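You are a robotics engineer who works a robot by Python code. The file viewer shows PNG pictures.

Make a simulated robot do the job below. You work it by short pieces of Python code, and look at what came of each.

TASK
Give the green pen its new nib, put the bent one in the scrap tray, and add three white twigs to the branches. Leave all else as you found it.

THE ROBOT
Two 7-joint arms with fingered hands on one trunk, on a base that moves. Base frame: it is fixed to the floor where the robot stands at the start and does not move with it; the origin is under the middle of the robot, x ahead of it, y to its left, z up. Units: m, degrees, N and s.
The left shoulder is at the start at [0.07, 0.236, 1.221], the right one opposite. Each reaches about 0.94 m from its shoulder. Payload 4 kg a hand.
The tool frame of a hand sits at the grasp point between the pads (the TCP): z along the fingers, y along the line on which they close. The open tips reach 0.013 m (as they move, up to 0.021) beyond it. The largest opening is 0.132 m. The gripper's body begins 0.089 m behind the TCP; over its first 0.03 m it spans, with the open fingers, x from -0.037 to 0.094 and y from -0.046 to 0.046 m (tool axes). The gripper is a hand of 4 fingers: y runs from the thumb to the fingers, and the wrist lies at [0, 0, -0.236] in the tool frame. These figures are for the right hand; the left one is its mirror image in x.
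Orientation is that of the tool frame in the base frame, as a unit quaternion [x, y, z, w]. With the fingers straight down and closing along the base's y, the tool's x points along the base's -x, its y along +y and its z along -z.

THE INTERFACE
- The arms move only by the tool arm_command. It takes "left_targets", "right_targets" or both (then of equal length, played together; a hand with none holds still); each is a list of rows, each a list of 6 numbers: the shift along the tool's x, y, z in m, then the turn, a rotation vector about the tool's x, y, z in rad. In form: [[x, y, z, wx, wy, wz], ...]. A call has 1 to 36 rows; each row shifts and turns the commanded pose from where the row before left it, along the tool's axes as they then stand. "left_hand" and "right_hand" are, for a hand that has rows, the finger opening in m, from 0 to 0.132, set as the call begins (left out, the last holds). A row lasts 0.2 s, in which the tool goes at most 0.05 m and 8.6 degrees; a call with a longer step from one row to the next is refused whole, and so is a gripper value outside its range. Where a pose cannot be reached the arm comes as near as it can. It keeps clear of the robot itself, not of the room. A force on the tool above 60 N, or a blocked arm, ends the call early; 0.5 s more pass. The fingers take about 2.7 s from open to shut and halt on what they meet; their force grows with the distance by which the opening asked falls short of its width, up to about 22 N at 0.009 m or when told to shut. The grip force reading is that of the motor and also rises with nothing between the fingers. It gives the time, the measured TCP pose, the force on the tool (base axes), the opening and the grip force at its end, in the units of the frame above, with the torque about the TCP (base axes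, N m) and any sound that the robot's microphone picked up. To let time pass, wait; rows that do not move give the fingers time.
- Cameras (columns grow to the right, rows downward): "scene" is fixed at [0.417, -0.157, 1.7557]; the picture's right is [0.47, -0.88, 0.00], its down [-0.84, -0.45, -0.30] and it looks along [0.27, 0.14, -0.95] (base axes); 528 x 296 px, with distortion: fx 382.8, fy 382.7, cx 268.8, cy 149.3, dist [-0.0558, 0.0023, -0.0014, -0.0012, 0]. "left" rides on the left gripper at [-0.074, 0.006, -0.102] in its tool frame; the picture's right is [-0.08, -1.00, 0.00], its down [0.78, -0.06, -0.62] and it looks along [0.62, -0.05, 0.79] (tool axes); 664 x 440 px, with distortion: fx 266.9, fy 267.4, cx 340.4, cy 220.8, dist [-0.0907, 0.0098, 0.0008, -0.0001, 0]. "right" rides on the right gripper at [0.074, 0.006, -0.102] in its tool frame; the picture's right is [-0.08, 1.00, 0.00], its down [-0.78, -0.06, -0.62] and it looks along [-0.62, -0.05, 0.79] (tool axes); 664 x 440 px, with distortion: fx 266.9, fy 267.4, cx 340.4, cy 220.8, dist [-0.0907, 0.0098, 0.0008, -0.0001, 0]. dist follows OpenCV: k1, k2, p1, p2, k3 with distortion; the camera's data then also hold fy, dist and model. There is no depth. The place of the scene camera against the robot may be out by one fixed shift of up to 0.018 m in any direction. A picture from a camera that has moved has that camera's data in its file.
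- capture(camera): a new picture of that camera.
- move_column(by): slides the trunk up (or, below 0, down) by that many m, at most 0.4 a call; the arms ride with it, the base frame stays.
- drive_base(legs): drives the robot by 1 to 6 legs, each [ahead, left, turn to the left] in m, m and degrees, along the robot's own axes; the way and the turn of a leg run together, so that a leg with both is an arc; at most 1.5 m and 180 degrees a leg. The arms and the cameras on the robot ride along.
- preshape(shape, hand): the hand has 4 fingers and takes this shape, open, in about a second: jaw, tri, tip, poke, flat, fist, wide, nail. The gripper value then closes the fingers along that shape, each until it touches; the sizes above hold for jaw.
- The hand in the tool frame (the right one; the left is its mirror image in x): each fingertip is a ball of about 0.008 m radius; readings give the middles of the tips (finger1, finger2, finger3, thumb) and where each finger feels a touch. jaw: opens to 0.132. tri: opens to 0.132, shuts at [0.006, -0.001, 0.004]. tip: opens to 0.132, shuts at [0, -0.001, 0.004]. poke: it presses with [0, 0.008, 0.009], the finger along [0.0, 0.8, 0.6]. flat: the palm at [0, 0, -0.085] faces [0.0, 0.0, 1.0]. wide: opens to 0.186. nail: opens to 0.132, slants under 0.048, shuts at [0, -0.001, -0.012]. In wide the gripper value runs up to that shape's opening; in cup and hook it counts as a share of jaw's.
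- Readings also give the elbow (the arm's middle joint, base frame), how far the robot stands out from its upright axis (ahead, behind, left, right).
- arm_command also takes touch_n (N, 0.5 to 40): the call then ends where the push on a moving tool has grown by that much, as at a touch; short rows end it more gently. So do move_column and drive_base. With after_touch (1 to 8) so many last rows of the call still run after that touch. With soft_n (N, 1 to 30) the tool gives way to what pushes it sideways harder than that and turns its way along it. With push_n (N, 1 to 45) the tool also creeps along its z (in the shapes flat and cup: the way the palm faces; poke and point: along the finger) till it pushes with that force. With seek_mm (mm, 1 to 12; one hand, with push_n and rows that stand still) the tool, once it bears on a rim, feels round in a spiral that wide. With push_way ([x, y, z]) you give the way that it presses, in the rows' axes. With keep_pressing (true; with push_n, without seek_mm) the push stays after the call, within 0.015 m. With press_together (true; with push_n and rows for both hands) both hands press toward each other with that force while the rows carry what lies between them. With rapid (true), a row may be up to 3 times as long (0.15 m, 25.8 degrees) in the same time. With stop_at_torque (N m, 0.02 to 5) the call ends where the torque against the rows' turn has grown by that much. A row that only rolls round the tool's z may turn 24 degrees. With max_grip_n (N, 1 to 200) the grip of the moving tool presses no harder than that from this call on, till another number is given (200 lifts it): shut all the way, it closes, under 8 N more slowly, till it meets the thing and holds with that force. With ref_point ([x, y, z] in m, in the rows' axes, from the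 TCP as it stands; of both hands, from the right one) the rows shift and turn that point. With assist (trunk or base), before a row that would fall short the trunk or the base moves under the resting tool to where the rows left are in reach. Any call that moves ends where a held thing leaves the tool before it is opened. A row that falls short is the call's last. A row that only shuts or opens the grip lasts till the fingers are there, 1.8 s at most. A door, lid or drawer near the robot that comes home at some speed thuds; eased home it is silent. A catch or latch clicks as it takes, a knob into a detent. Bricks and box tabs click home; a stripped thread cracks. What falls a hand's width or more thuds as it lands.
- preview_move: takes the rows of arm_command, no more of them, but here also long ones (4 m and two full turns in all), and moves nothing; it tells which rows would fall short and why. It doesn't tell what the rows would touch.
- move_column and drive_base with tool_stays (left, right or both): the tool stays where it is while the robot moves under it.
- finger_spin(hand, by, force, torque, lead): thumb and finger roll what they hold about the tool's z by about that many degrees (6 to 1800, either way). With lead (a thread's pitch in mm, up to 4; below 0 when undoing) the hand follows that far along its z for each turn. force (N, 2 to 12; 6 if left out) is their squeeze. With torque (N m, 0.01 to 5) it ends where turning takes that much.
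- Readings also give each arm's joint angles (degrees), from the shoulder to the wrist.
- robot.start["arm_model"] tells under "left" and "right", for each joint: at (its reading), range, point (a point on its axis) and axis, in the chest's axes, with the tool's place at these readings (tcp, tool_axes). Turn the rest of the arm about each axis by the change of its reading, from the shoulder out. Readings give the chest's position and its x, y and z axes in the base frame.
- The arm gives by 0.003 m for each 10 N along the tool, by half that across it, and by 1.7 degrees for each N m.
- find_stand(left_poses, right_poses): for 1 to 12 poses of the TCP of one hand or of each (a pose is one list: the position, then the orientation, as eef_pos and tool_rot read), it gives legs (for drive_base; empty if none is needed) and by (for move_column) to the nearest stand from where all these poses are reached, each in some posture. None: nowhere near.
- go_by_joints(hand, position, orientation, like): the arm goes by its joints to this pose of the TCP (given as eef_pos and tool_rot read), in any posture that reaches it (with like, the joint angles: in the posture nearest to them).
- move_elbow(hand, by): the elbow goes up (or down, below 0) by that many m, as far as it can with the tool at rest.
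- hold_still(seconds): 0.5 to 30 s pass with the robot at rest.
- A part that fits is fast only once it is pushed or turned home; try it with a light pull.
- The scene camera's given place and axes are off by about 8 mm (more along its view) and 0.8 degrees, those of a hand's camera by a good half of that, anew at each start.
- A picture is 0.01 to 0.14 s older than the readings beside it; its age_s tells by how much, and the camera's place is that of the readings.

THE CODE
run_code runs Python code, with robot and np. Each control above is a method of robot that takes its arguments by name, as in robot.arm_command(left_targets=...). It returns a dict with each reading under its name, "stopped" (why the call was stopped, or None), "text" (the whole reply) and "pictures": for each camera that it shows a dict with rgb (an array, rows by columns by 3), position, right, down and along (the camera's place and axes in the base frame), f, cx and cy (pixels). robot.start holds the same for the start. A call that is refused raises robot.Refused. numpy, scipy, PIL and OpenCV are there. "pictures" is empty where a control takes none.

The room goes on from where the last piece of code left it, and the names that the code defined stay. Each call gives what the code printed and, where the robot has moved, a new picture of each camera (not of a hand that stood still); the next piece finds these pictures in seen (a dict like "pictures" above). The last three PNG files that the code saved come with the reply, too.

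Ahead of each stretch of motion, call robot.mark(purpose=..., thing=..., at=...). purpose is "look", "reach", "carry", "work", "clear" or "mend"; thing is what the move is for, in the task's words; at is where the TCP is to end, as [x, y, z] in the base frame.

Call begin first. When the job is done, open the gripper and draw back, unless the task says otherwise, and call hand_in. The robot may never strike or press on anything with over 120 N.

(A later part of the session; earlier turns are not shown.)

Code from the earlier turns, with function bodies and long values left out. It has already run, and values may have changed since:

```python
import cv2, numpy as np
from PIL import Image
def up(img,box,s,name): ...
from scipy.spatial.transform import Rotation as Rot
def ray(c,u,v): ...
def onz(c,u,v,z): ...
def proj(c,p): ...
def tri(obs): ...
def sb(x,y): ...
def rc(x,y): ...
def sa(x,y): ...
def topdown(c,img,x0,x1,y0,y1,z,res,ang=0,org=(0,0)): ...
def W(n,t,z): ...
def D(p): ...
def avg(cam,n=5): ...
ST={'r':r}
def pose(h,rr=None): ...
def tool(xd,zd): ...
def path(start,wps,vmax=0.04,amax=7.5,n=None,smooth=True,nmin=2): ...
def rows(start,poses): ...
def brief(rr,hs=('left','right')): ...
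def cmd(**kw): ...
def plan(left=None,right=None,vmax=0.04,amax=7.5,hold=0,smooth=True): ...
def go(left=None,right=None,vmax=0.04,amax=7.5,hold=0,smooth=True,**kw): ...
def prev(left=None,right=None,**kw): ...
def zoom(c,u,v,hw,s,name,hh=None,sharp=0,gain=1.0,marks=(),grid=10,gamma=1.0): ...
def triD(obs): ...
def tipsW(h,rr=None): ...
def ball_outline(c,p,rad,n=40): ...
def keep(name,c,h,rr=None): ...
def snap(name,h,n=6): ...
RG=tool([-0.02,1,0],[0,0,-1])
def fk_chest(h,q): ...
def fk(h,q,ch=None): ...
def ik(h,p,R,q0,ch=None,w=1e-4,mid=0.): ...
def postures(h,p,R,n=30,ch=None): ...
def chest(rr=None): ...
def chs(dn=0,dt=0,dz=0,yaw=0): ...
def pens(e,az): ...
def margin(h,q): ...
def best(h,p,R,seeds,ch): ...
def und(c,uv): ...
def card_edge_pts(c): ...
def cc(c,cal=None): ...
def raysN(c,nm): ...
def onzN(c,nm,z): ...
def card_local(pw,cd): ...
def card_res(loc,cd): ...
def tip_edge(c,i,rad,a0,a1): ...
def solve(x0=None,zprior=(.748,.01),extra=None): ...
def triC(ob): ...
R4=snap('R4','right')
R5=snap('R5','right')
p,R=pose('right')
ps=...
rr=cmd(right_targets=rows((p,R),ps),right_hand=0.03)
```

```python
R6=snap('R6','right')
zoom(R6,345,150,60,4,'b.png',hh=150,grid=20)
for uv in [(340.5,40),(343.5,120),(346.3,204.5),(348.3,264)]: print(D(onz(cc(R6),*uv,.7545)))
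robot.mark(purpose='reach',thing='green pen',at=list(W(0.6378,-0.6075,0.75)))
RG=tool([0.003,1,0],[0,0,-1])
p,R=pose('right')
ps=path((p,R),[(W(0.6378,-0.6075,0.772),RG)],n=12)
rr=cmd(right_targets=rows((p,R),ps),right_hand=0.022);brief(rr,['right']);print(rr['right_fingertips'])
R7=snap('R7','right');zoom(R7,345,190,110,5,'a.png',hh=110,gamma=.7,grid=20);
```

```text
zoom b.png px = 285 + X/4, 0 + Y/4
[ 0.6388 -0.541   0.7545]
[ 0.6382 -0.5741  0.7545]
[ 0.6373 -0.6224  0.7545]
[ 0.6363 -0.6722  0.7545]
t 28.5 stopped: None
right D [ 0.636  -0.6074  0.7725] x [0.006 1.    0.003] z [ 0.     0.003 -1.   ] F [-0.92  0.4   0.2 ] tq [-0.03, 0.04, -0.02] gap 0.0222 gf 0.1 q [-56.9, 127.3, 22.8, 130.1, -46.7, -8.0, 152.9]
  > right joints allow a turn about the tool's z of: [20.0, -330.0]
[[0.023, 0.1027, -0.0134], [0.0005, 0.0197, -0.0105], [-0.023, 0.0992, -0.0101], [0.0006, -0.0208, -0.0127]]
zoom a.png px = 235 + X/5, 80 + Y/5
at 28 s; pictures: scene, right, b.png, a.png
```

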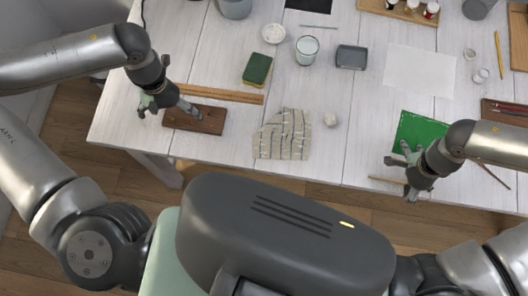

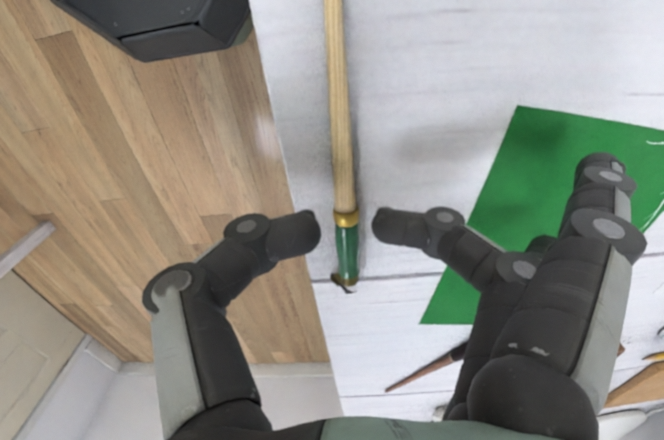

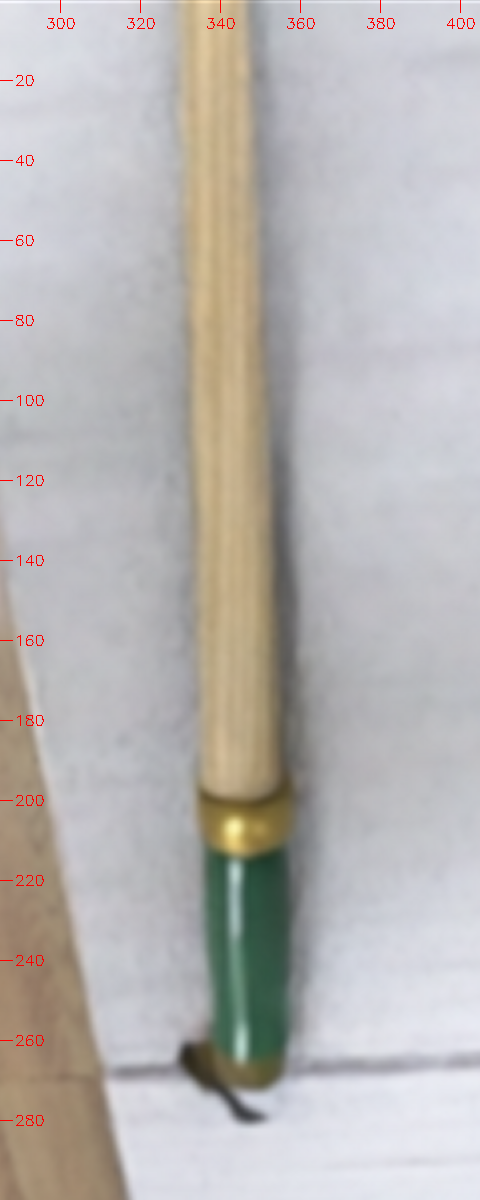

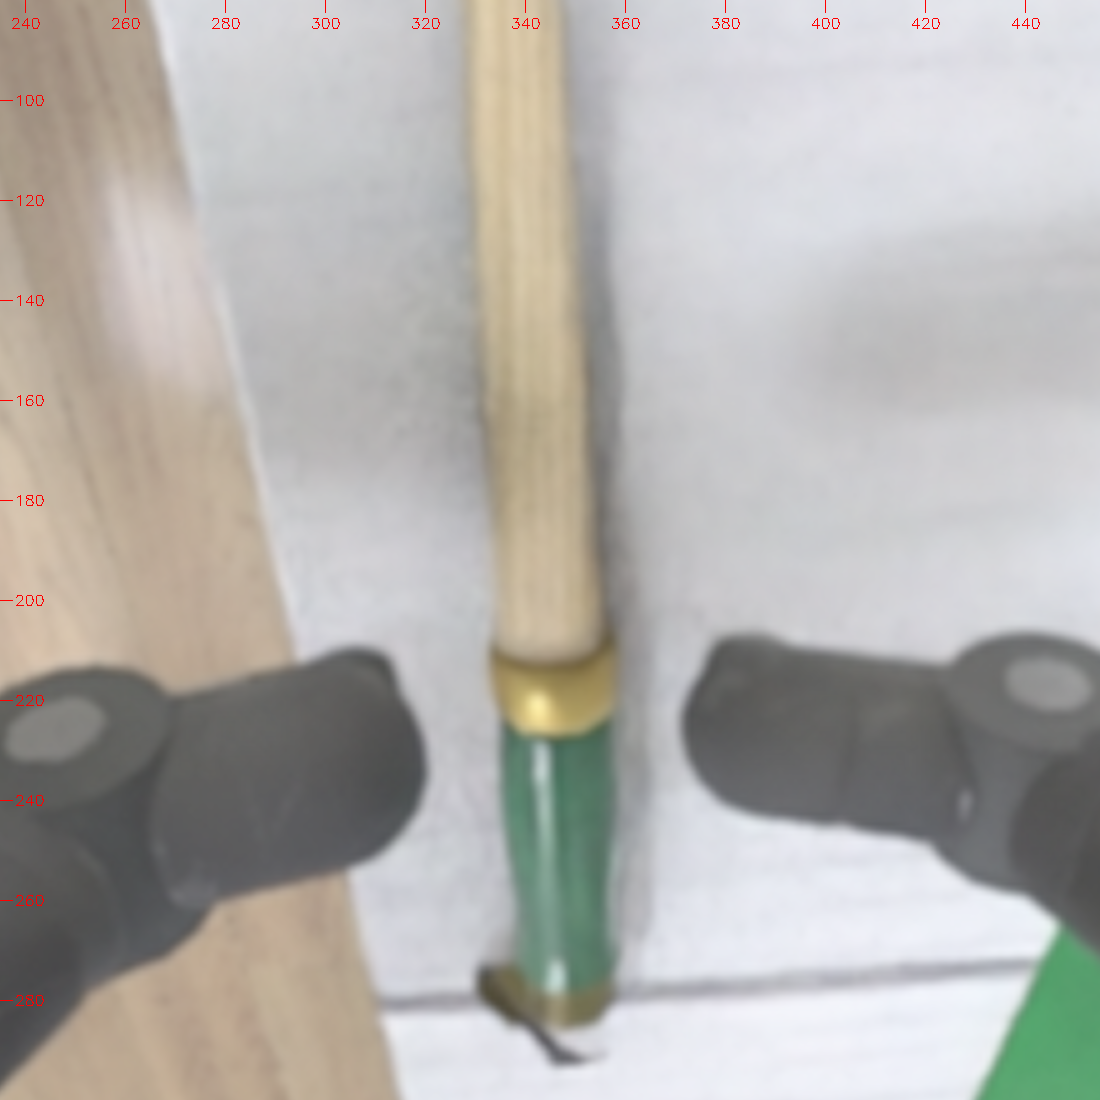

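```python
RG=tool([0.015,1,0],[0.03,0,-1])
p,R=pose('right')
ps=[(W(0.638,-0.6075,z),RG) for z in (0.766,0.760,0.756,0.753,0.751,0.749,0.7475,0.746,0.7445,0.743,0.7415,0.74)]
rr=cmd(right_targets=rows((p,R),ps),touch_n=2.5);brief(rr,['right']);print(rr['right_fingertips'])
R8=snap('R8','right');zoom(R8,345,220,70,7,'a.png',hh=90,gamma=.7,grid=20);
```

```text
t 30.9 stopped: stopped in row 9 (right hand): the force on the tool changed by as much as was asked; the commanded pose now lies on the row's line, as far along as the tool got
right D [ 0.6377 -0.6079  0.7468] x [ 0.01   1.    -0.003] z [ 0.03  -0.003 -1.   ] F [-0.54  0.28  0.4 ] tq [-0.02, 0.03, 0.01] gap 0.0222 gf 0.1 q [-61.8, 128.1, 22.9, 128.6, -43.5, -12.7, 152.4]
  > right joints allow a turn about the tool's z of: [20.0, -330.0]
  > stopped in row 9 (right hand): the force on the tool changed by as much as was asked; the commanded pose now lies on the row's line, as far along as the tool got
[[0.023, 0.1027, -0.0134], [0.0005, 0.0197, -0.0105], [-0.023, 0.0992, -0.0101], [-0.0001, -0.0194, -0.0127]]
zoom a.png px = 275 + X/7, 130 + Y/7
at 31 s; pictures: scene, right, a.png
```

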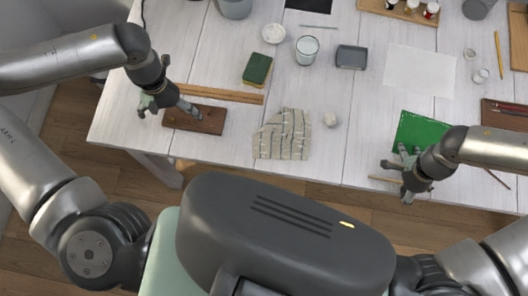

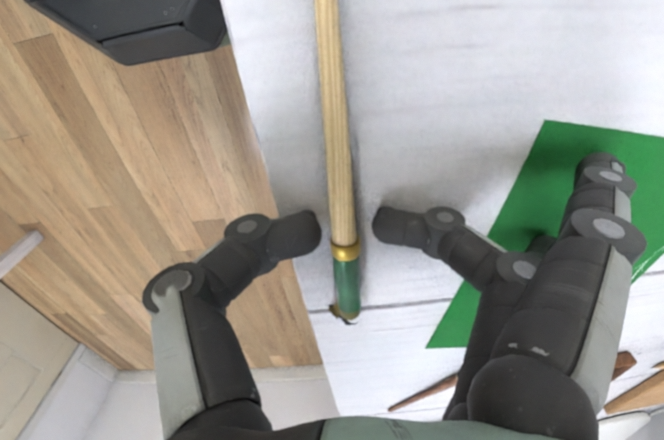

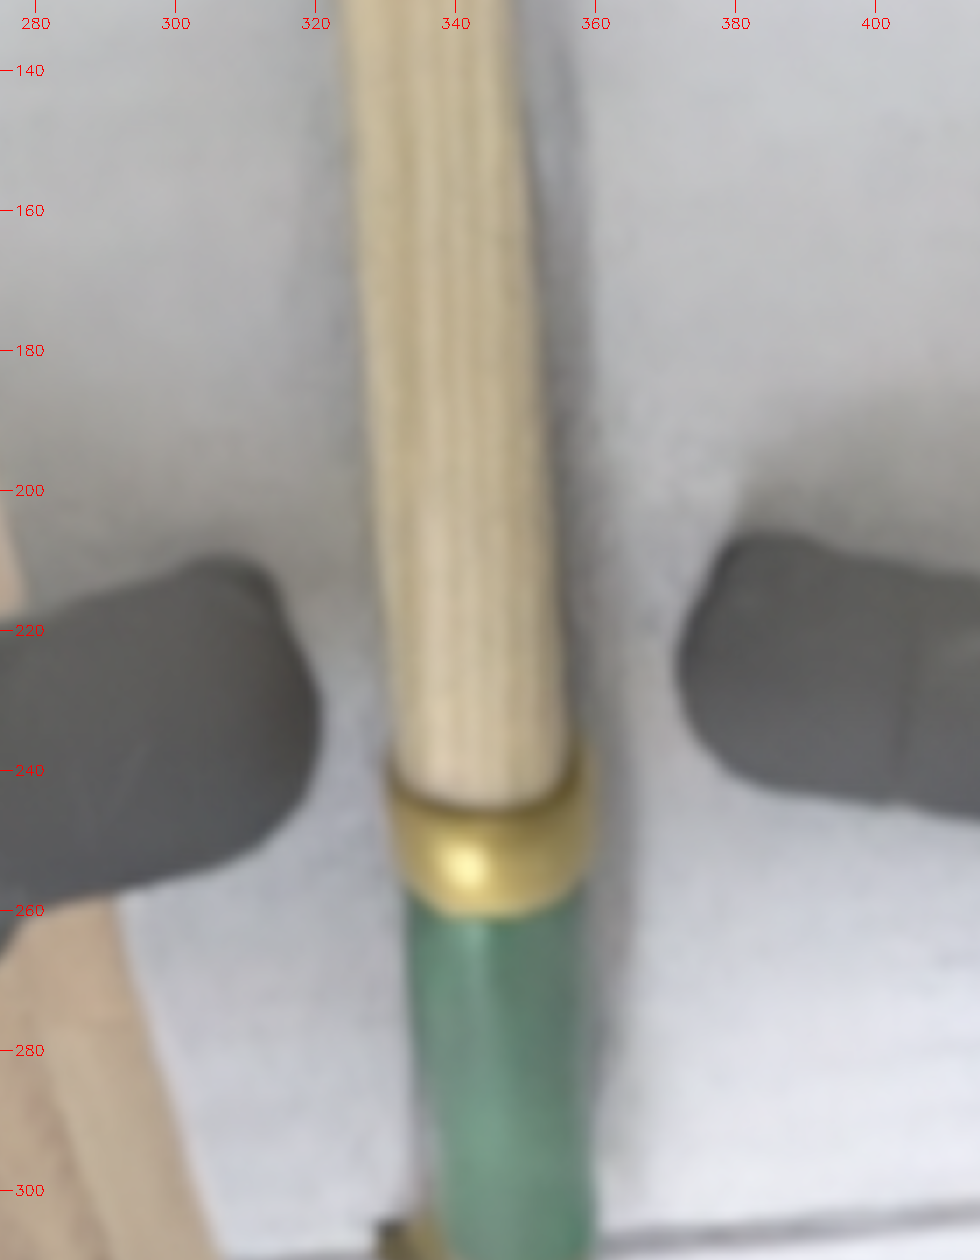

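```python
rr=cmd(right_targets=[[0.]*6]*4,push_n=3);brief(rr,['right']);print(rr['right_fingertips'])
rr=cmd(right_targets=[[0.]*6]*8,right_hand=0.0,push_n=3,max_grip_n=5);brief(rr,['right']);print(rr['right_fingertips'])
R9=snap('R9','right');zoom(R9,345,235,70,7,'a.png',hh=100,gamma=.7,grid=20);
```

```text
t 32.1 stopped: None
right D [ 0.6378 -0.6077  0.7465] x [ 0.01   1.    -0.003] z [ 0.027 -0.003 -1.   ] F [ 0.83 -0.69  3.8 ] tq [-0.01, 0.08, 0.03] gap 0.0222 gf 0.0 q [-61.9, 128.1, 22.9, 128.5, -43.4, -12.6, 152.4]
  > left_mean force: [-0.17, -0.07, 0.07]
  > right_mean force: [-0.01, -0.21, 2.36]
  > right_touch: [-, -, -, [-0.0004, -0.0211, -0.0043]]
  > right joints allow a turn about the tool's z of: [20.0, -330.0]
[[0.023, 0.1027, -0.0134], [0.0005, 0.0197, -0.0105], [-0.023, 0.0992, -0.0101], [-0.0001, -0.0194, -0.0127]]
t 34.8 stopped: None
right D [ 0.6377 -0.607   0.7477] x [ 0.01   1.    -0.004] z [ 0.042 -0.004 -0.999] F [ 0.89 -1.13  3.5 ] tq [0.08, -0.33, -0.03] gap 0.006 gf 4.9 q [-61.8, 127.8, 22.8, 128.9, -43.2, -13.6, 152.3]
  > left_mean force: [-0.13, -0.25, 0.05]
  > right_mean force: [0.85, 0.23, 3.52]
  > right_touch: [[0.0231, 0.0942, 0.0005], [-0.0002, 0.0023, -0.0098], [-0.0233, 0.0936, 0.0012], [-0.0001, -0.0078, -0.01]]
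  > right joints allow a turn about the tool's z of: [20.0, -330.0]
[[0.022, 0.0946, -0.0051], [-0.0001, 0.0097, -0.011], [-0.0233, 0.0935, -0.0049], [0.0001, -0.0141, -0.013]]
zoom a.png px = 275 + X/7, 135 + Y/7
at 35 s; pictures: scene, right, a.png
```

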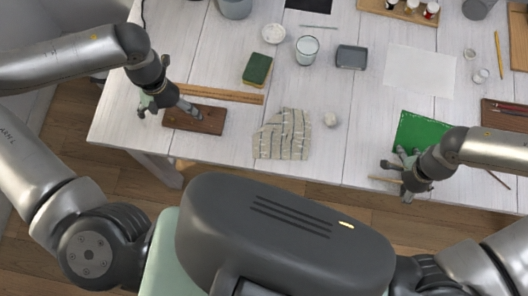

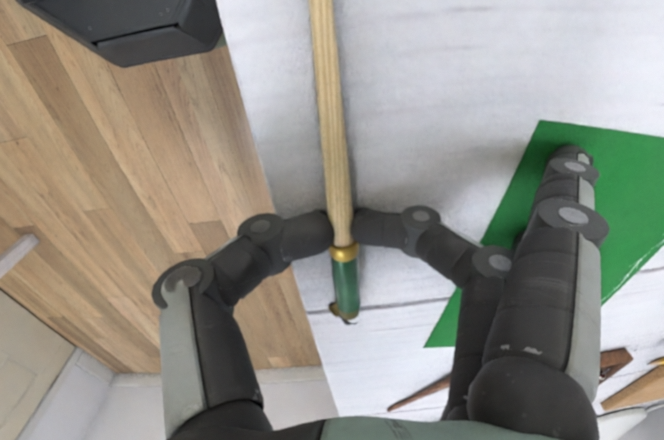

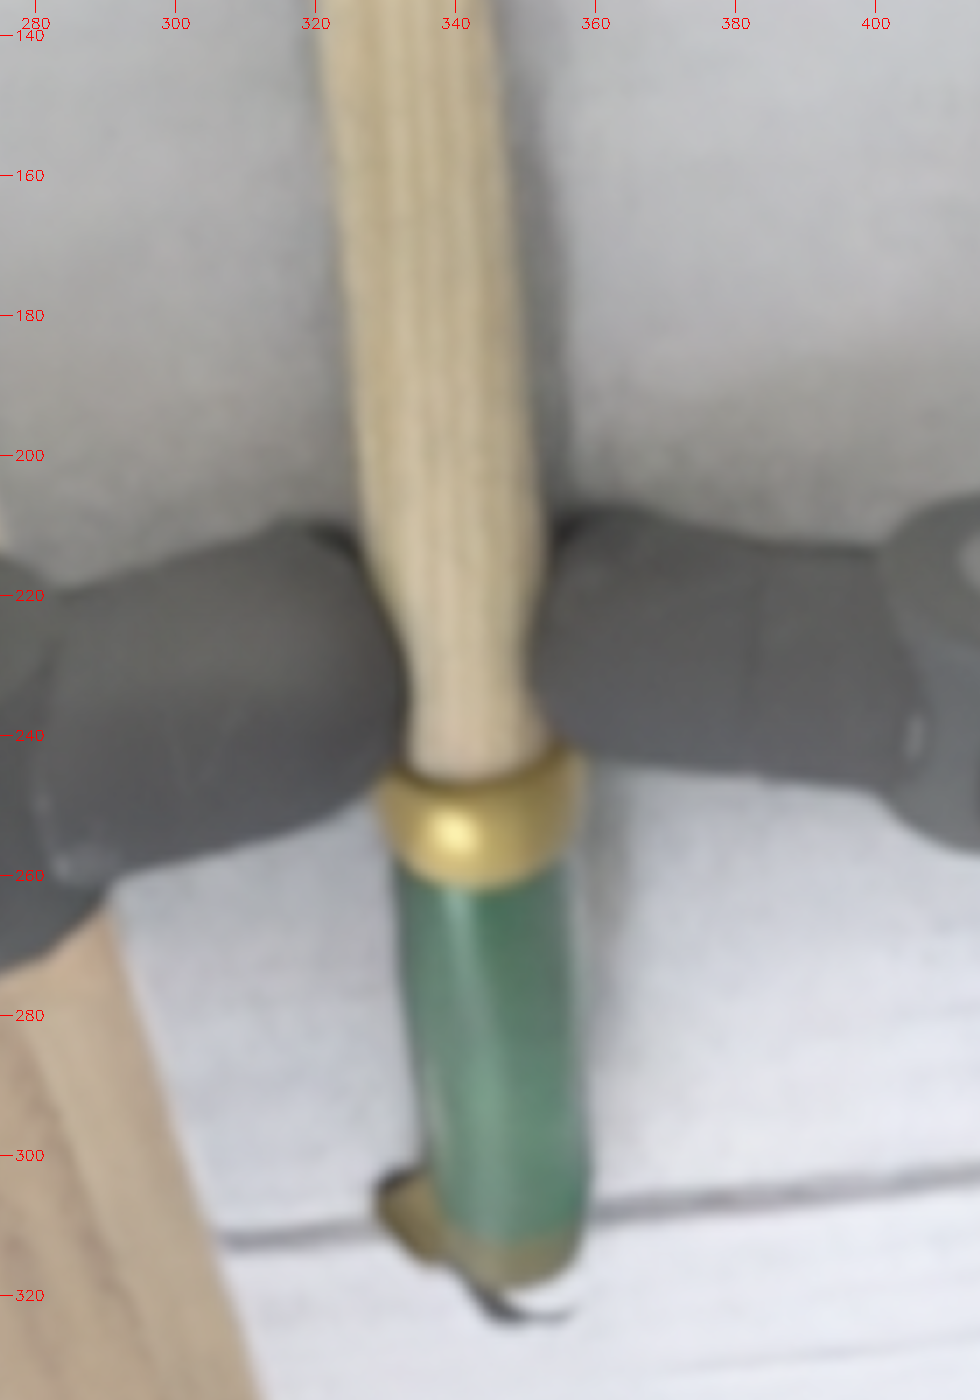

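```python
robot.mark(purpose='carry',thing='green pen',at=list(W(0.645,-0.607,0.79)))
p,R=pose('right')
ps=[(p+W(0,0,dz),R) for dz in (0.003,0.009,0.017,0.025,0.033,0.04)]
rr=cmd(right_targets=rows((p,R),ps));brief(rr,['right']);print(rr['right_fingertips'])
R10=snap('R10','right');zoom(R10,345,235,70,7,'a.png',hh=100,gamma=.7,grid=20);
```

```text
t 36.1 stopped: stopped in row 5 (right hand): the held thing left the tool; the commanded pose is now the measured one
right D [ 0.638  -0.6065  0.7668] x [ 0.009  1.    -0.006] z [ 0.036 -0.006 -0.999] F [-0.06 -0.19  0.9 ] tq [0.02, 0.02, 0.01] gap 0.0 gf 2.8 q [-57.7, 127.2, 22.6, 130.8, -45.9, -11.2, 153.6]
  > right joints allow a turn about the tool's z of: [20.0, -330.0]
  > stopped in row 5 (right hand): the held thing left the tool; the commanded pose is now the measured one
[[0.0227, 0.1024, -0.0111], [-0.0002, 0.0051, -0.0099], [-0.0225, 0.1016, -0.0114], [0.0003, -0.0101, -0.012]]
zoom a.png px = 275 + X/7, 135 + Y/7
at 36 s; pictures: scene, right, a.png
```

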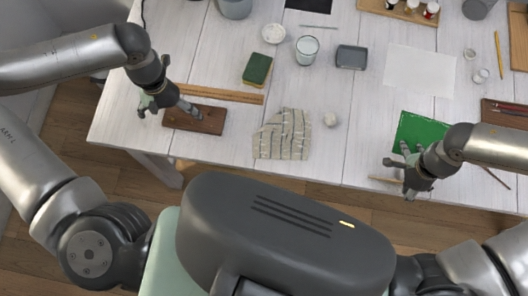

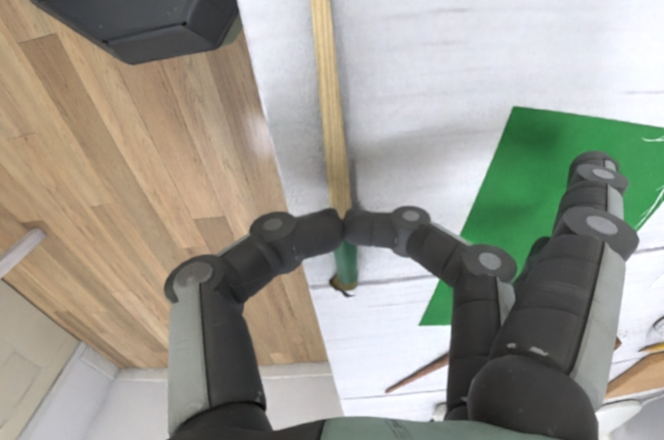

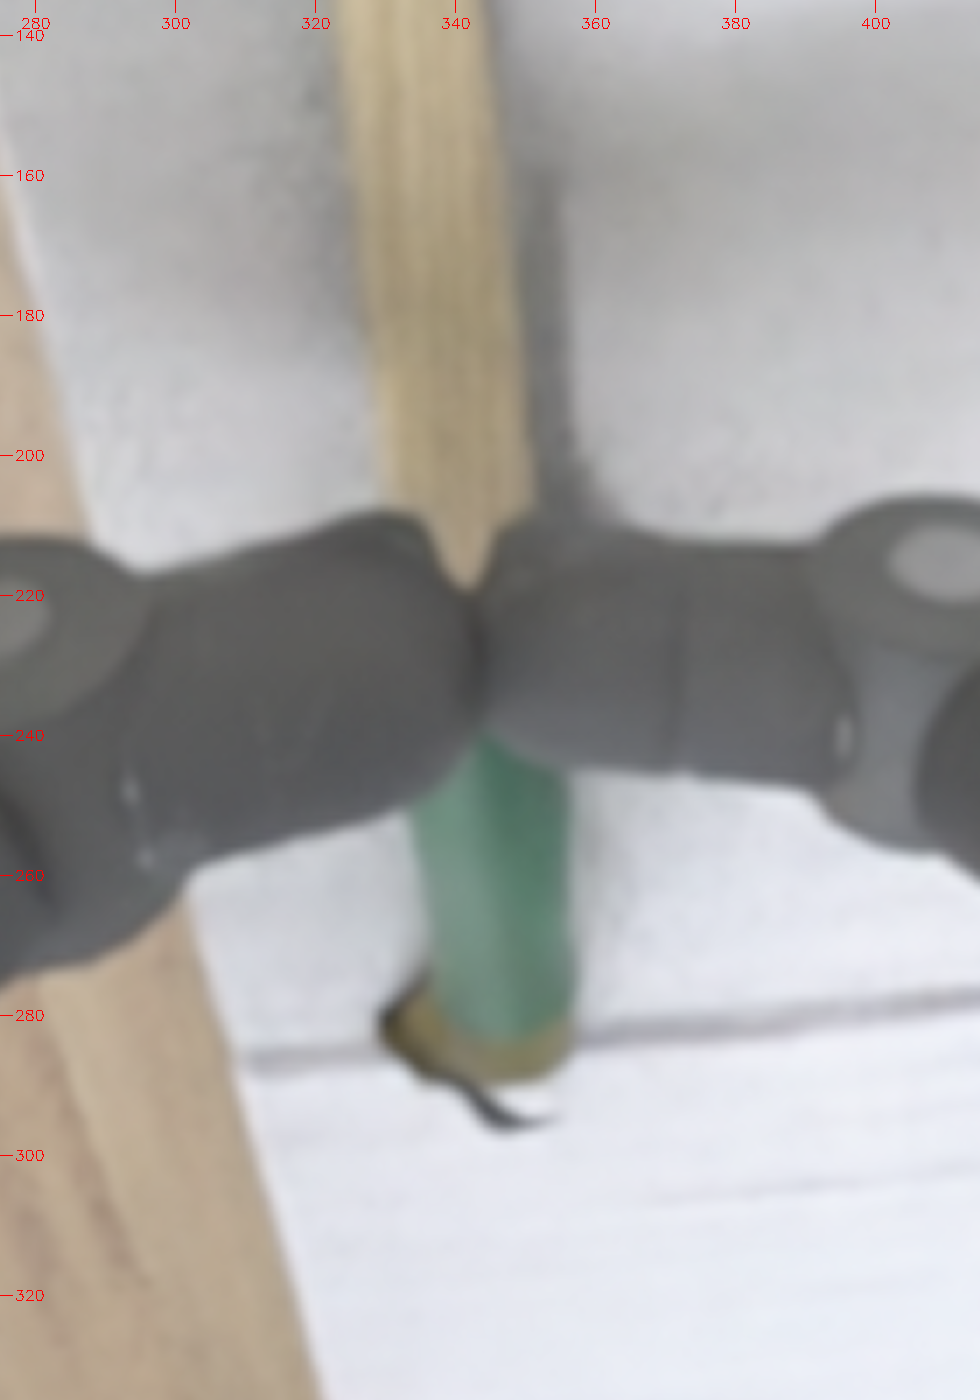

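```python
for uv in [(323,40),(333,150),(347,280)]: print(D(onz(cc(R10),*uv,.7565)))
robot.mark(purpose='mend',thing='green pen',at=list(W(0.638,-0.633,0.746)))
RG=tool([0.0,1,0],[0.085,0,-1])
p,R=pose('right')
ps=path((p,R),[(W(0.6385,-0.633,0.762),RG)],n=6)
rr=cmd(right_targets=rows((p,R),ps),right_hand=0.024);brief(rr,['right']);print(rr['right_fingertips'])
R11=snap('R11','right');zoom(R11,345,190,70,6,'a.png',hh=110,gamma=.7,grid=20);
print([D(x) for x in tipsW('right')])
```

```text
[ 0.636  -0.5384  0.7565]
[ 0.6353 -0.5805  0.7565]
[ 0.6352 -0.6688  0.7565]
t 37.6 stopped: None
right D [ 0.6374 -0.6341  0.7617] x [ 0.002  1.    -0.   ] z [ 0.084 -0.001 -0.996] F [-0.44 -0.07 -1.4 ] tq [0.0, -0.01, -0.01] gap 0.0216 gf 0.0 q [-54.7, 120.6, 18.1, 130.5, -44.6, -14.4, 145.6]
  > right joints allow a turn about the tool's z of: [30.0, -320.0]
[[0.0227, 0.1024, -0.0111], [-0.0003, 0.02, -0.0115], [-0.0231, 0.1015, -0.0118], [-0.0003, -0.0216, -0.0114]]
zoom a.png px = 275 + X/6, 80 + Y/6
[array([ 0.7386, -0.6116,  0.7814]), array([ 0.6564, -0.6344,  0.7748]), array([ 0.7376, -0.6574,  0.782 ]), array([ 0.615 , -0.6344,  0.7712])]
at 38 s; pictures: scene, right, a.png
```

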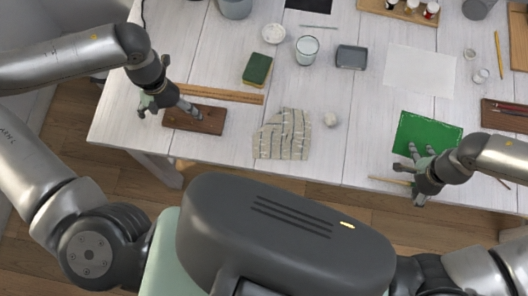

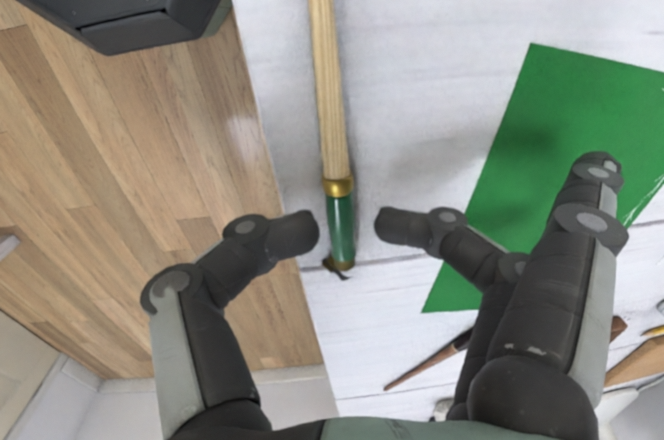

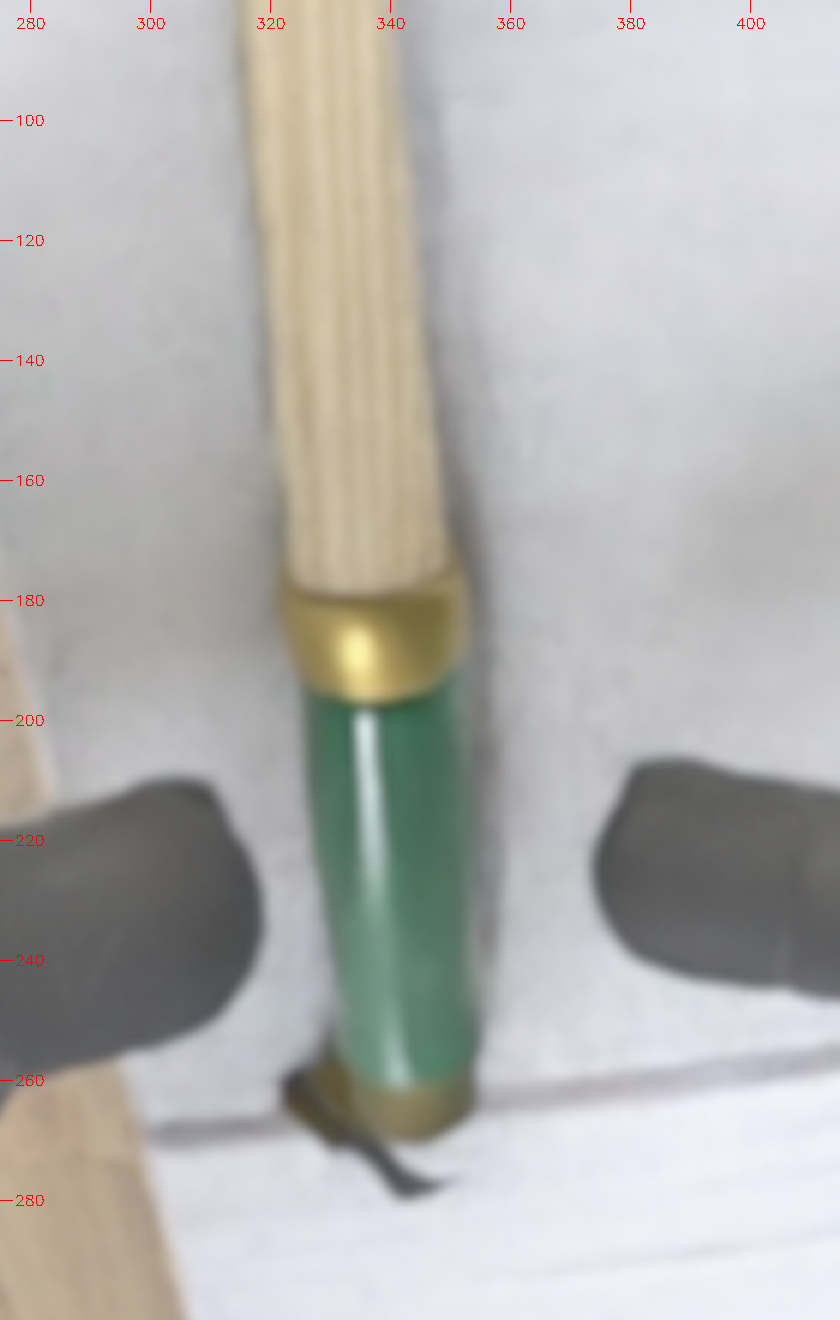

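```python
p,R=pose('right')
ps=[(W(0.6365,-0.633,z),RG) for z in (0.757,0.753,0.7505,0.7485,0.747,0.7455,0.744)]
rr=cmd(right_targets=rows((p,R),ps),touch_n=4);brief(rr,['right'])
rr=cmd(right_targets=[[0.]*6]*4,push_n=6);brief(rr,['right']);print(rr['right_fingertips'])
rr=cmd(right_targets=[[0.]*6]*8,right_hand=0.0,push_n=6,max_grip_n=5);brief(rr,['right']);print(rr['right_fingertips'])
print([D(x) for x in tipsW('right')])
R12=snap('R12','right');zoom(R12,345,215,70,7,'a.png',hh=90,gamma=.7,grid=20);
```

```text
t 39.7 stopped: stopped in row 7 (right hand): the force on the tool changed by as much as was asked; the commanded pose now lies on the row's line, as far along as the tool got
right D [ 0.6378 -0.6335  0.7486] x [-0.  1. -0.] z [ 0.084 -0.    -0.996] F [-0.82 -0.58  2.6 ] tq [0.0, 0.04, 0.06] gap 0.0237 gf 0.0 q [-57.9, 121.4, 18.6, 129.3, -42.6, -15.7, 145.0]
  > right_touch: [-, -, -, [0.0007, -0.0225, -0.0035]]
  > right joints allow a turn about the tool's z of: [30.0, -320.0]
  > stopped in row 7 (right hand): the force on the tool changed by as much as was asked; the commanded pose now lies on the row's line, as far along as the tool got
t 40.7 stopped: None
right D [ 0.6374 -0.6335  0.7482] x [0.002 1.    0.   ] z [ 0.082 -0.    -0.997] F [0.13 0.06 5.6 ] tq [-0.03, 0.13, 0.02] gap 0.0241 gf 0.0 q [-58.0, 121.4, 18.6, 129.2, -42.5, -15.7, 145.0]
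  > left_mean force: [-0.1, 0.04, 0.15]
  > right_mean force: [0.2, -0.42, 4.42]
  > right_touch: [-, -, -, [-0.0007, -0.0222, -0.004]]
  > right joints allow a turn about the tool's z of: [30.0, -320.0]
[[0.0227, 0.1024, -0.0111], [-0.0003, 0.02, -0.0115], [-0.0231, 0.1015, -0.0118], [0.0004, -0.021, -0.0127]]
t 43.3 stopped: None
right D [ 0.6379 -0.6315  0.7483] x [0.004 1.    0.001] z [ 0.093  0.001 -0.996] F [-0.16 -0.16  6.  ] tq [0.09, -0.23, -0.02] gap 0.0081 gf 5.1 q [-58.2, 121.2, 18.6, 129.4, -42.2, -16.5, 144.9]
  > left_mean force: [0.1, 0.31, -0.08]
  > right_mean force: [-0.47, -0.36, 5.27]
  > right_touch: [[0.0231, 0.087, 0.005], [-0.0025, 0.0049, -0.0104], [-0.0229, 0.0885, 0.004], [-0.0005, -0.012, -0.0092]]
  > right joints allow a turn about the tool's z of: [30.0, -320.0]
[[0.0221, 0.0871, -0.0011], [0.0001, 0.0097, -0.011], [-0.0224, 0.0891, -0.0013], [-0.0001, -0.0163, -0.013]]
[array([ 0.7246, -0.6098,  0.7575]), array([ 0.6465, -0.6315,  0.7602]), array([ 0.7264, -0.6543,  0.7579]), array([ 0.6204, -0.6316,  0.7597])]
zoom a.png px = 275 + X/7, 125 + Y/7
at 43 s; pictures: scene, right, a.png
```

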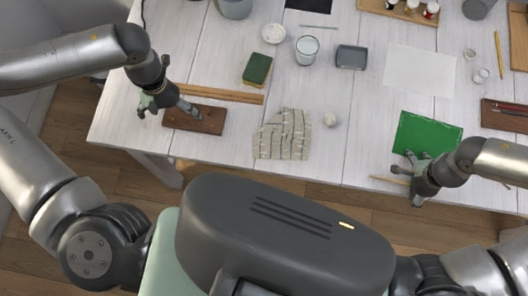

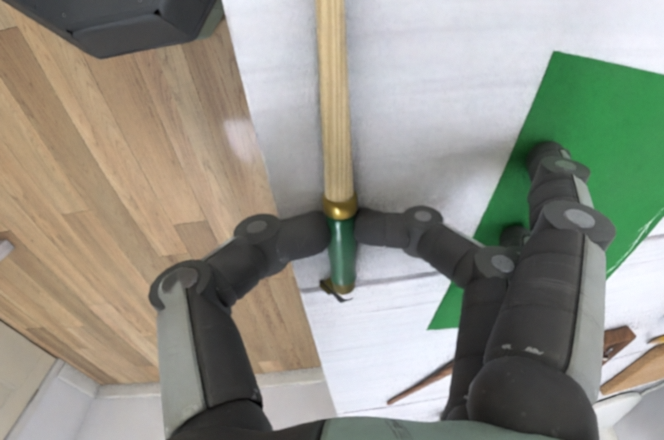

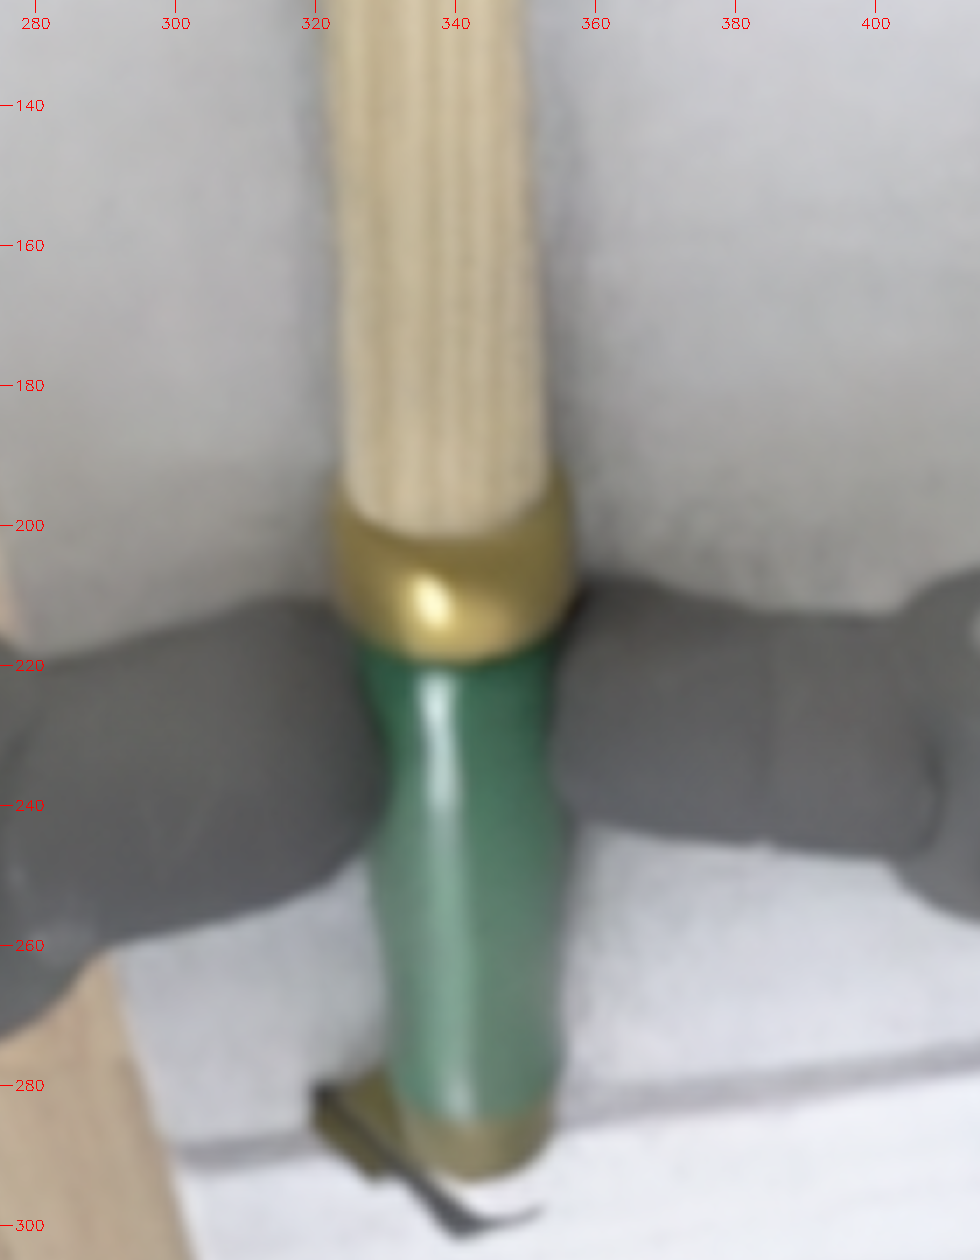

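```python
robot.mark(purpose='carry',thing='green pen',at=list(W(0.638,-0.632,0.762)))
p,R=pose('right')
ps=[(p+W(0,0,dz),R) for dz in (0.004,0.010,0.015)]
rr=cmd(right_targets=rows((p,R),ps));brief(rr,['right']);print(rr['right_fingertips'])
R13=snap('R13','right');zoom(R13,345,215,70,7,'a.png',hh=90,gamma=.7,grid=20);
```

```text
t 44.5 stopped: None
right D [ 0.636  -0.6329  0.7598] x [0.001 1.    0.002] z [ 0.085  0.002 -0.996] F [0.44 0.07 0.3 ] tq [0.01, 0.0, -0.01] gap 0.0071 gf 3.5 q [-55.2, 120.7, 18.1, 130.6, -44.3, -14.8, 145.6]
  > right_touch: [-, [-0.0028, 0.0039, -0.0051], -, [-0.0036, -0.009, -0.0054]]
  > right joints allow a turn about the tool's z of: [30.0, -320.0]
[[0.0224, 0.0886, -0.0018], [0.0001, 0.0097, -0.011], [-0.0231, 0.0906, -0.0019], [-0.0001, -0.0163, -0.013]]
zoom a.png px = 275 + X/7, 125 + Y/7
at 45 s; pictures: scene, right, a.png
```

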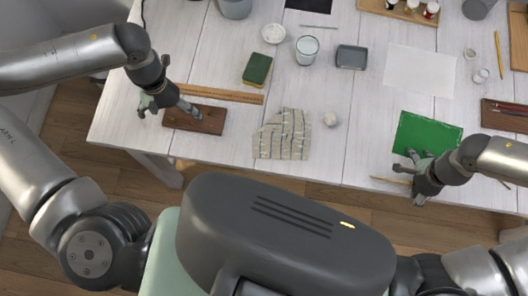

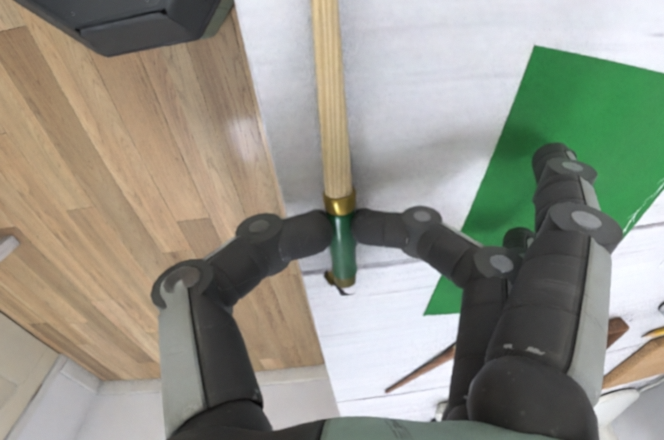

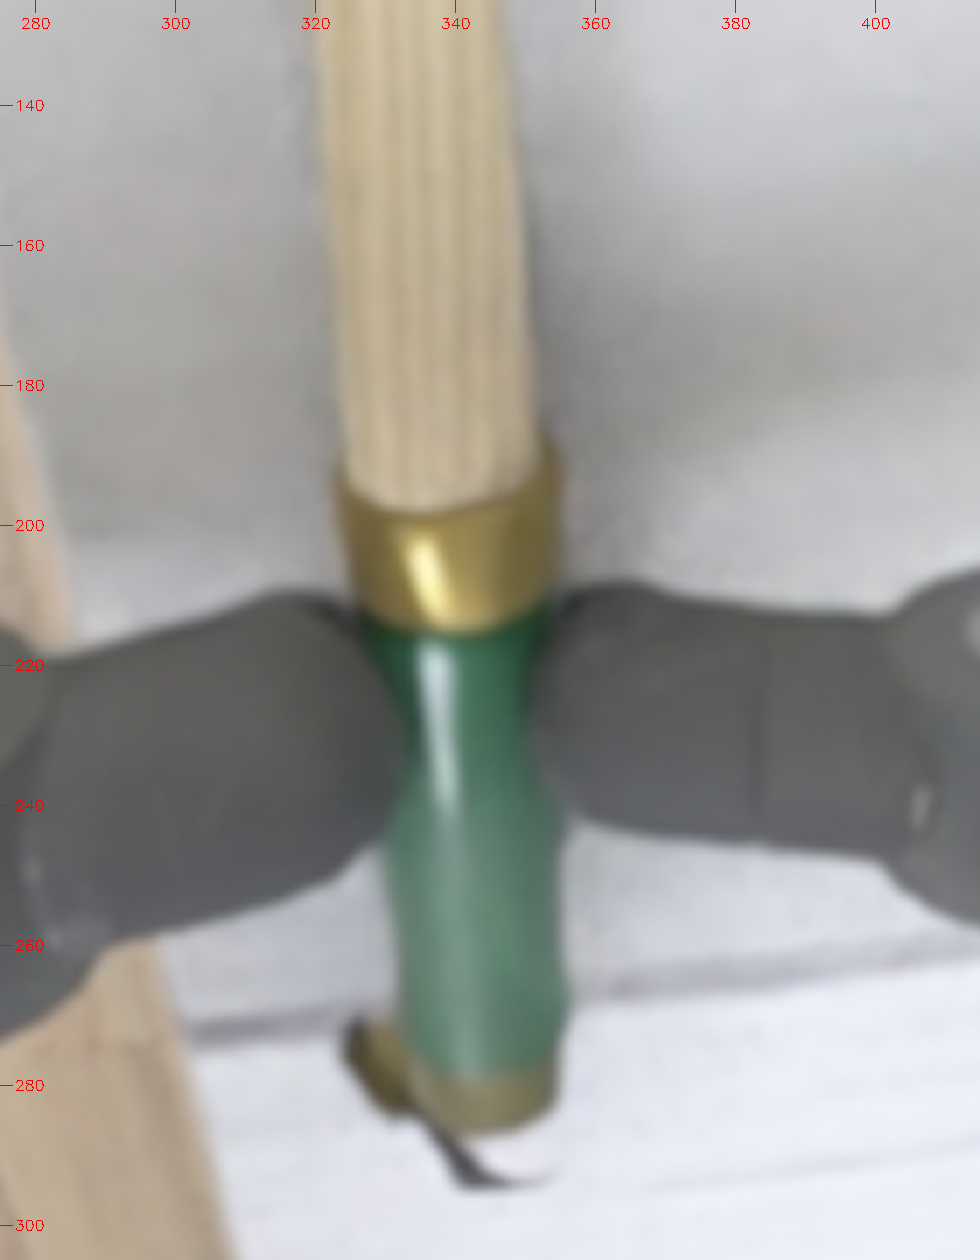

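```python
ST['r']=robot.hold_still(seconds=1.5);brief(ST['r'],['right']);print(ST['r']['right_fingertips'])
R14=snap('R14','right')
a=zoom(R13,342,240,40,7,None,hh=70,gamma=.7);b=zoom(R14,342,240,40,7,None,hh=70,gamma=.7)
Image.fromarray(np.hstack([a,b])).save('a.png')
print(np.abs(R13['rgb'][180:300,320:360].astype(float)-R14['rgb'][180:300,320:360]).mean())
```

```text
t 46.1 stopped: None
right D [ 0.6362 -0.6331  0.7598] x [0.002 1.    0.001] z [ 0.086  0.001 -0.996] F [ 0.25  0.13 -0.2 ] tq [-0.04, 0.02, 0.01] gap 0.0068 gf 3.3 q [-55.2, 120.7, 18.1, 130.5, -44.3, -14.8, 145.6]
  > left_mean force: [0.34, 0.16, -0.1]
  > right_mean force: [0.06, 0.04, -0.2]
  > right_touch: [-, [-0.0025, 0.0037, -0.005], -, [-0.004, -0.0092, -0.0055]]
[[0.0231, 0.0908, -0.0034], [0.0001, 0.0097, -0.011], [-0.0231, 0.091, -0.0026], [0.0004, -0.0156, -0.0128]]
zoom None px = 302 + X/7, 170 + Y/7
zoom None px = 302 + X/7, 170 + Y/7
2.864236111111111
at 46 s; pictures: scene, a.png
```

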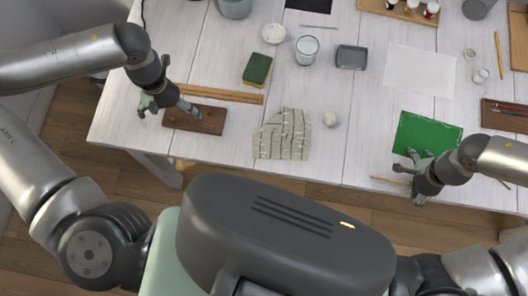

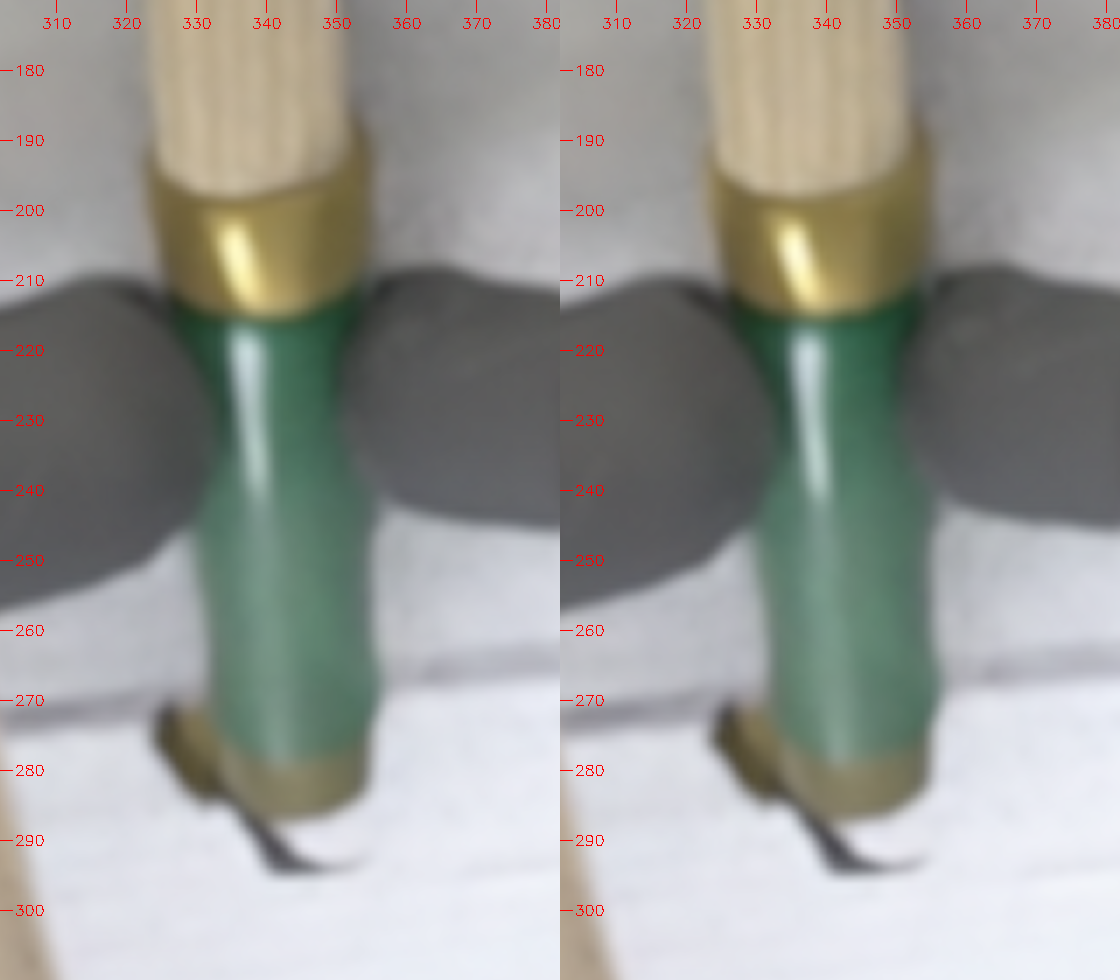

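```python
ch=chest();print(D(ch[0]))
def exch(d_,z_,C,off=0.037):
    d=np.array(d_)/np.linalg.norm(d_);RR=tool(-d,z_);Mx=RR.as_matrix();C=W(*C)
    RL={sg:Rot.from_matrix(np.array([sg*Mx[:,1],np.cross(Mx[:,0],sg*Mx[:,1]),Mx[:,0]]).T) for sg in (1,-1)}
    return (C+off*Mx[:,0],RR),C,RL
for d_,z_,C in [((0,0,1),(.8,.6,0),(.74,-.44,.95)),((-.2,.35,.9),(.8,.6,0),(.74,-.43,.95)),((-.3,.45,.85),(.8,.6,0),(.74,-.42,.94)),((-.3,.45,.85),(.9,.4,0),(.74,-.42,.94)),((-.4,.6,.7),(.8,.6,0),(.74,-.42,.92)),((0,.5,.85),(.8,.4,-.2),(.78,-.42,.94))]:
    (pr,RR),Cw,RL=exch(d_,z_,C)
    print(d_,z_,C,'\n R',best('right',pr,RR,[[0,40,-50,110,30,0,-70]],ch),'\n L old',best('left',Cw,RL[1],[[100,30,-110,110,-60,0,-130]],ch),'\n L new',best('left',Cw,RL[-1],[[100,30,-110,110,-60,0,50]],ch))
(pr,RR),Cw,RL=exch((-.3,.45,.85),(.85,.5,0),(.74,-.42,.94))
p,R=pose('right')
wp=[(W(0.66,-0.63,0.81),R),(W(0.73,-0.55,0.88),tool([-1,0.1,0],[0,0,-1])),(pr,RR)]
print(np.degrees((R.inv()*RR).magnitude()),len(plan(right=wp)['right_targets']))
prev(right=wp)
```

```text
[ 0.2741 -0.2902  1.1851]
(0, 0, 1) (0.8, 0.6, 0) (0.74, -0.44, 0.95) 
 R (14, array([  9.,  72., -68., 130.,  38.,   1., -49.])) 
 L old (7, array([ 121.,  -16., -115.,   79.,  -61.,   36., -135.])) 
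 L new (7, array([ 120.,  -16., -114.,   78.,  -64.,   34.,   43.]))
(-0.2, 0.35, 0.9) (0.8, 0.6, 0) (0.74, -0.43, 0.95) 
 R (14, array([ 11.,  72., -67., 130.,  37.,   1., -72.])) 
 L old (27, array([ 114.,    4., -106.,  107.,  -54.,    0., -128.])) 
 L new (27, array([ 112.,    4., -104.,  107.,  -56.,   -1.,   51.]))
(-0.3, 0.45, 0.85) (0.8, 0.6, 0) (0.74, -0.42, 0.94) 
 R (15, array([ 11.,  70., -68., 129.,  37.,   1., -81.])) 
 L old (29, array([ 108.,   11., -104.,  115.,  -52.,  -13., -130.])) 
 L new (29, array([ 105.,   11., -102.,  114.,  -55.,  -14.,   49.]))
(-0.3, 0.45, 0.85) (0.9, 0.4, 0) (0.74, -0.42, 0.94) 
 R (11, array([  0.,  61., -62., 133.,  46.,  -9., -95.])) 
 L old (26, array([ 110.,   13., -108.,  113.,  -44.,   -5., -146.])) 
 L new (31, array([101.,  15., -99., 112., -53.,  -8.,  30.]))
(-0.4, 0.6, 0.7) (0.8, 0.6, 0) (0.74, -0.42, 0.92) 
 R (18, array([ 10.,  69., -67., 126.,  37.,   3., -93.])) 
 L old (22, array([  97.,   18., -105.,  122.,  -41.,  -33., -142.])) 
 L new (23, array([ 85.,  21., -92., 121., -52., -37.,  32.]))
(0, 0.5, 0.85) (0.8, 0.4, -0.2) (0.78, -0.42, 0.94) 
 R (9, array([ 21.,  69., -71., 135.,  33., -26., -74.])) 
 L old (25, array([ 110.,   12., -112.,   98.,  -39.,   16., -147.])) 
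 L new (31, array([100.,  14., -99.,  96., -53.,  11.,  26.]))
158.56250868718482 30
right hand would fall short: row 21, 22, 23, 24, 25, 26, 27, 28 (row 21: joint 1, 4 at its end (1 is at the shoulder); short by 0.008 m and 7.0 degrees; another posture of the arm reaches the last pose; with assist the robot looks for a place from which the rows are in reach)
right fingertips at the last pose, as now bent (base frame): [[0.8, -0.143, 0.842], [0.836, -0.186, 0.904], [0.781, -0.126, 0.88], [0.85, -0.201, 0.918]]
at 46 s; pictures: scene
```

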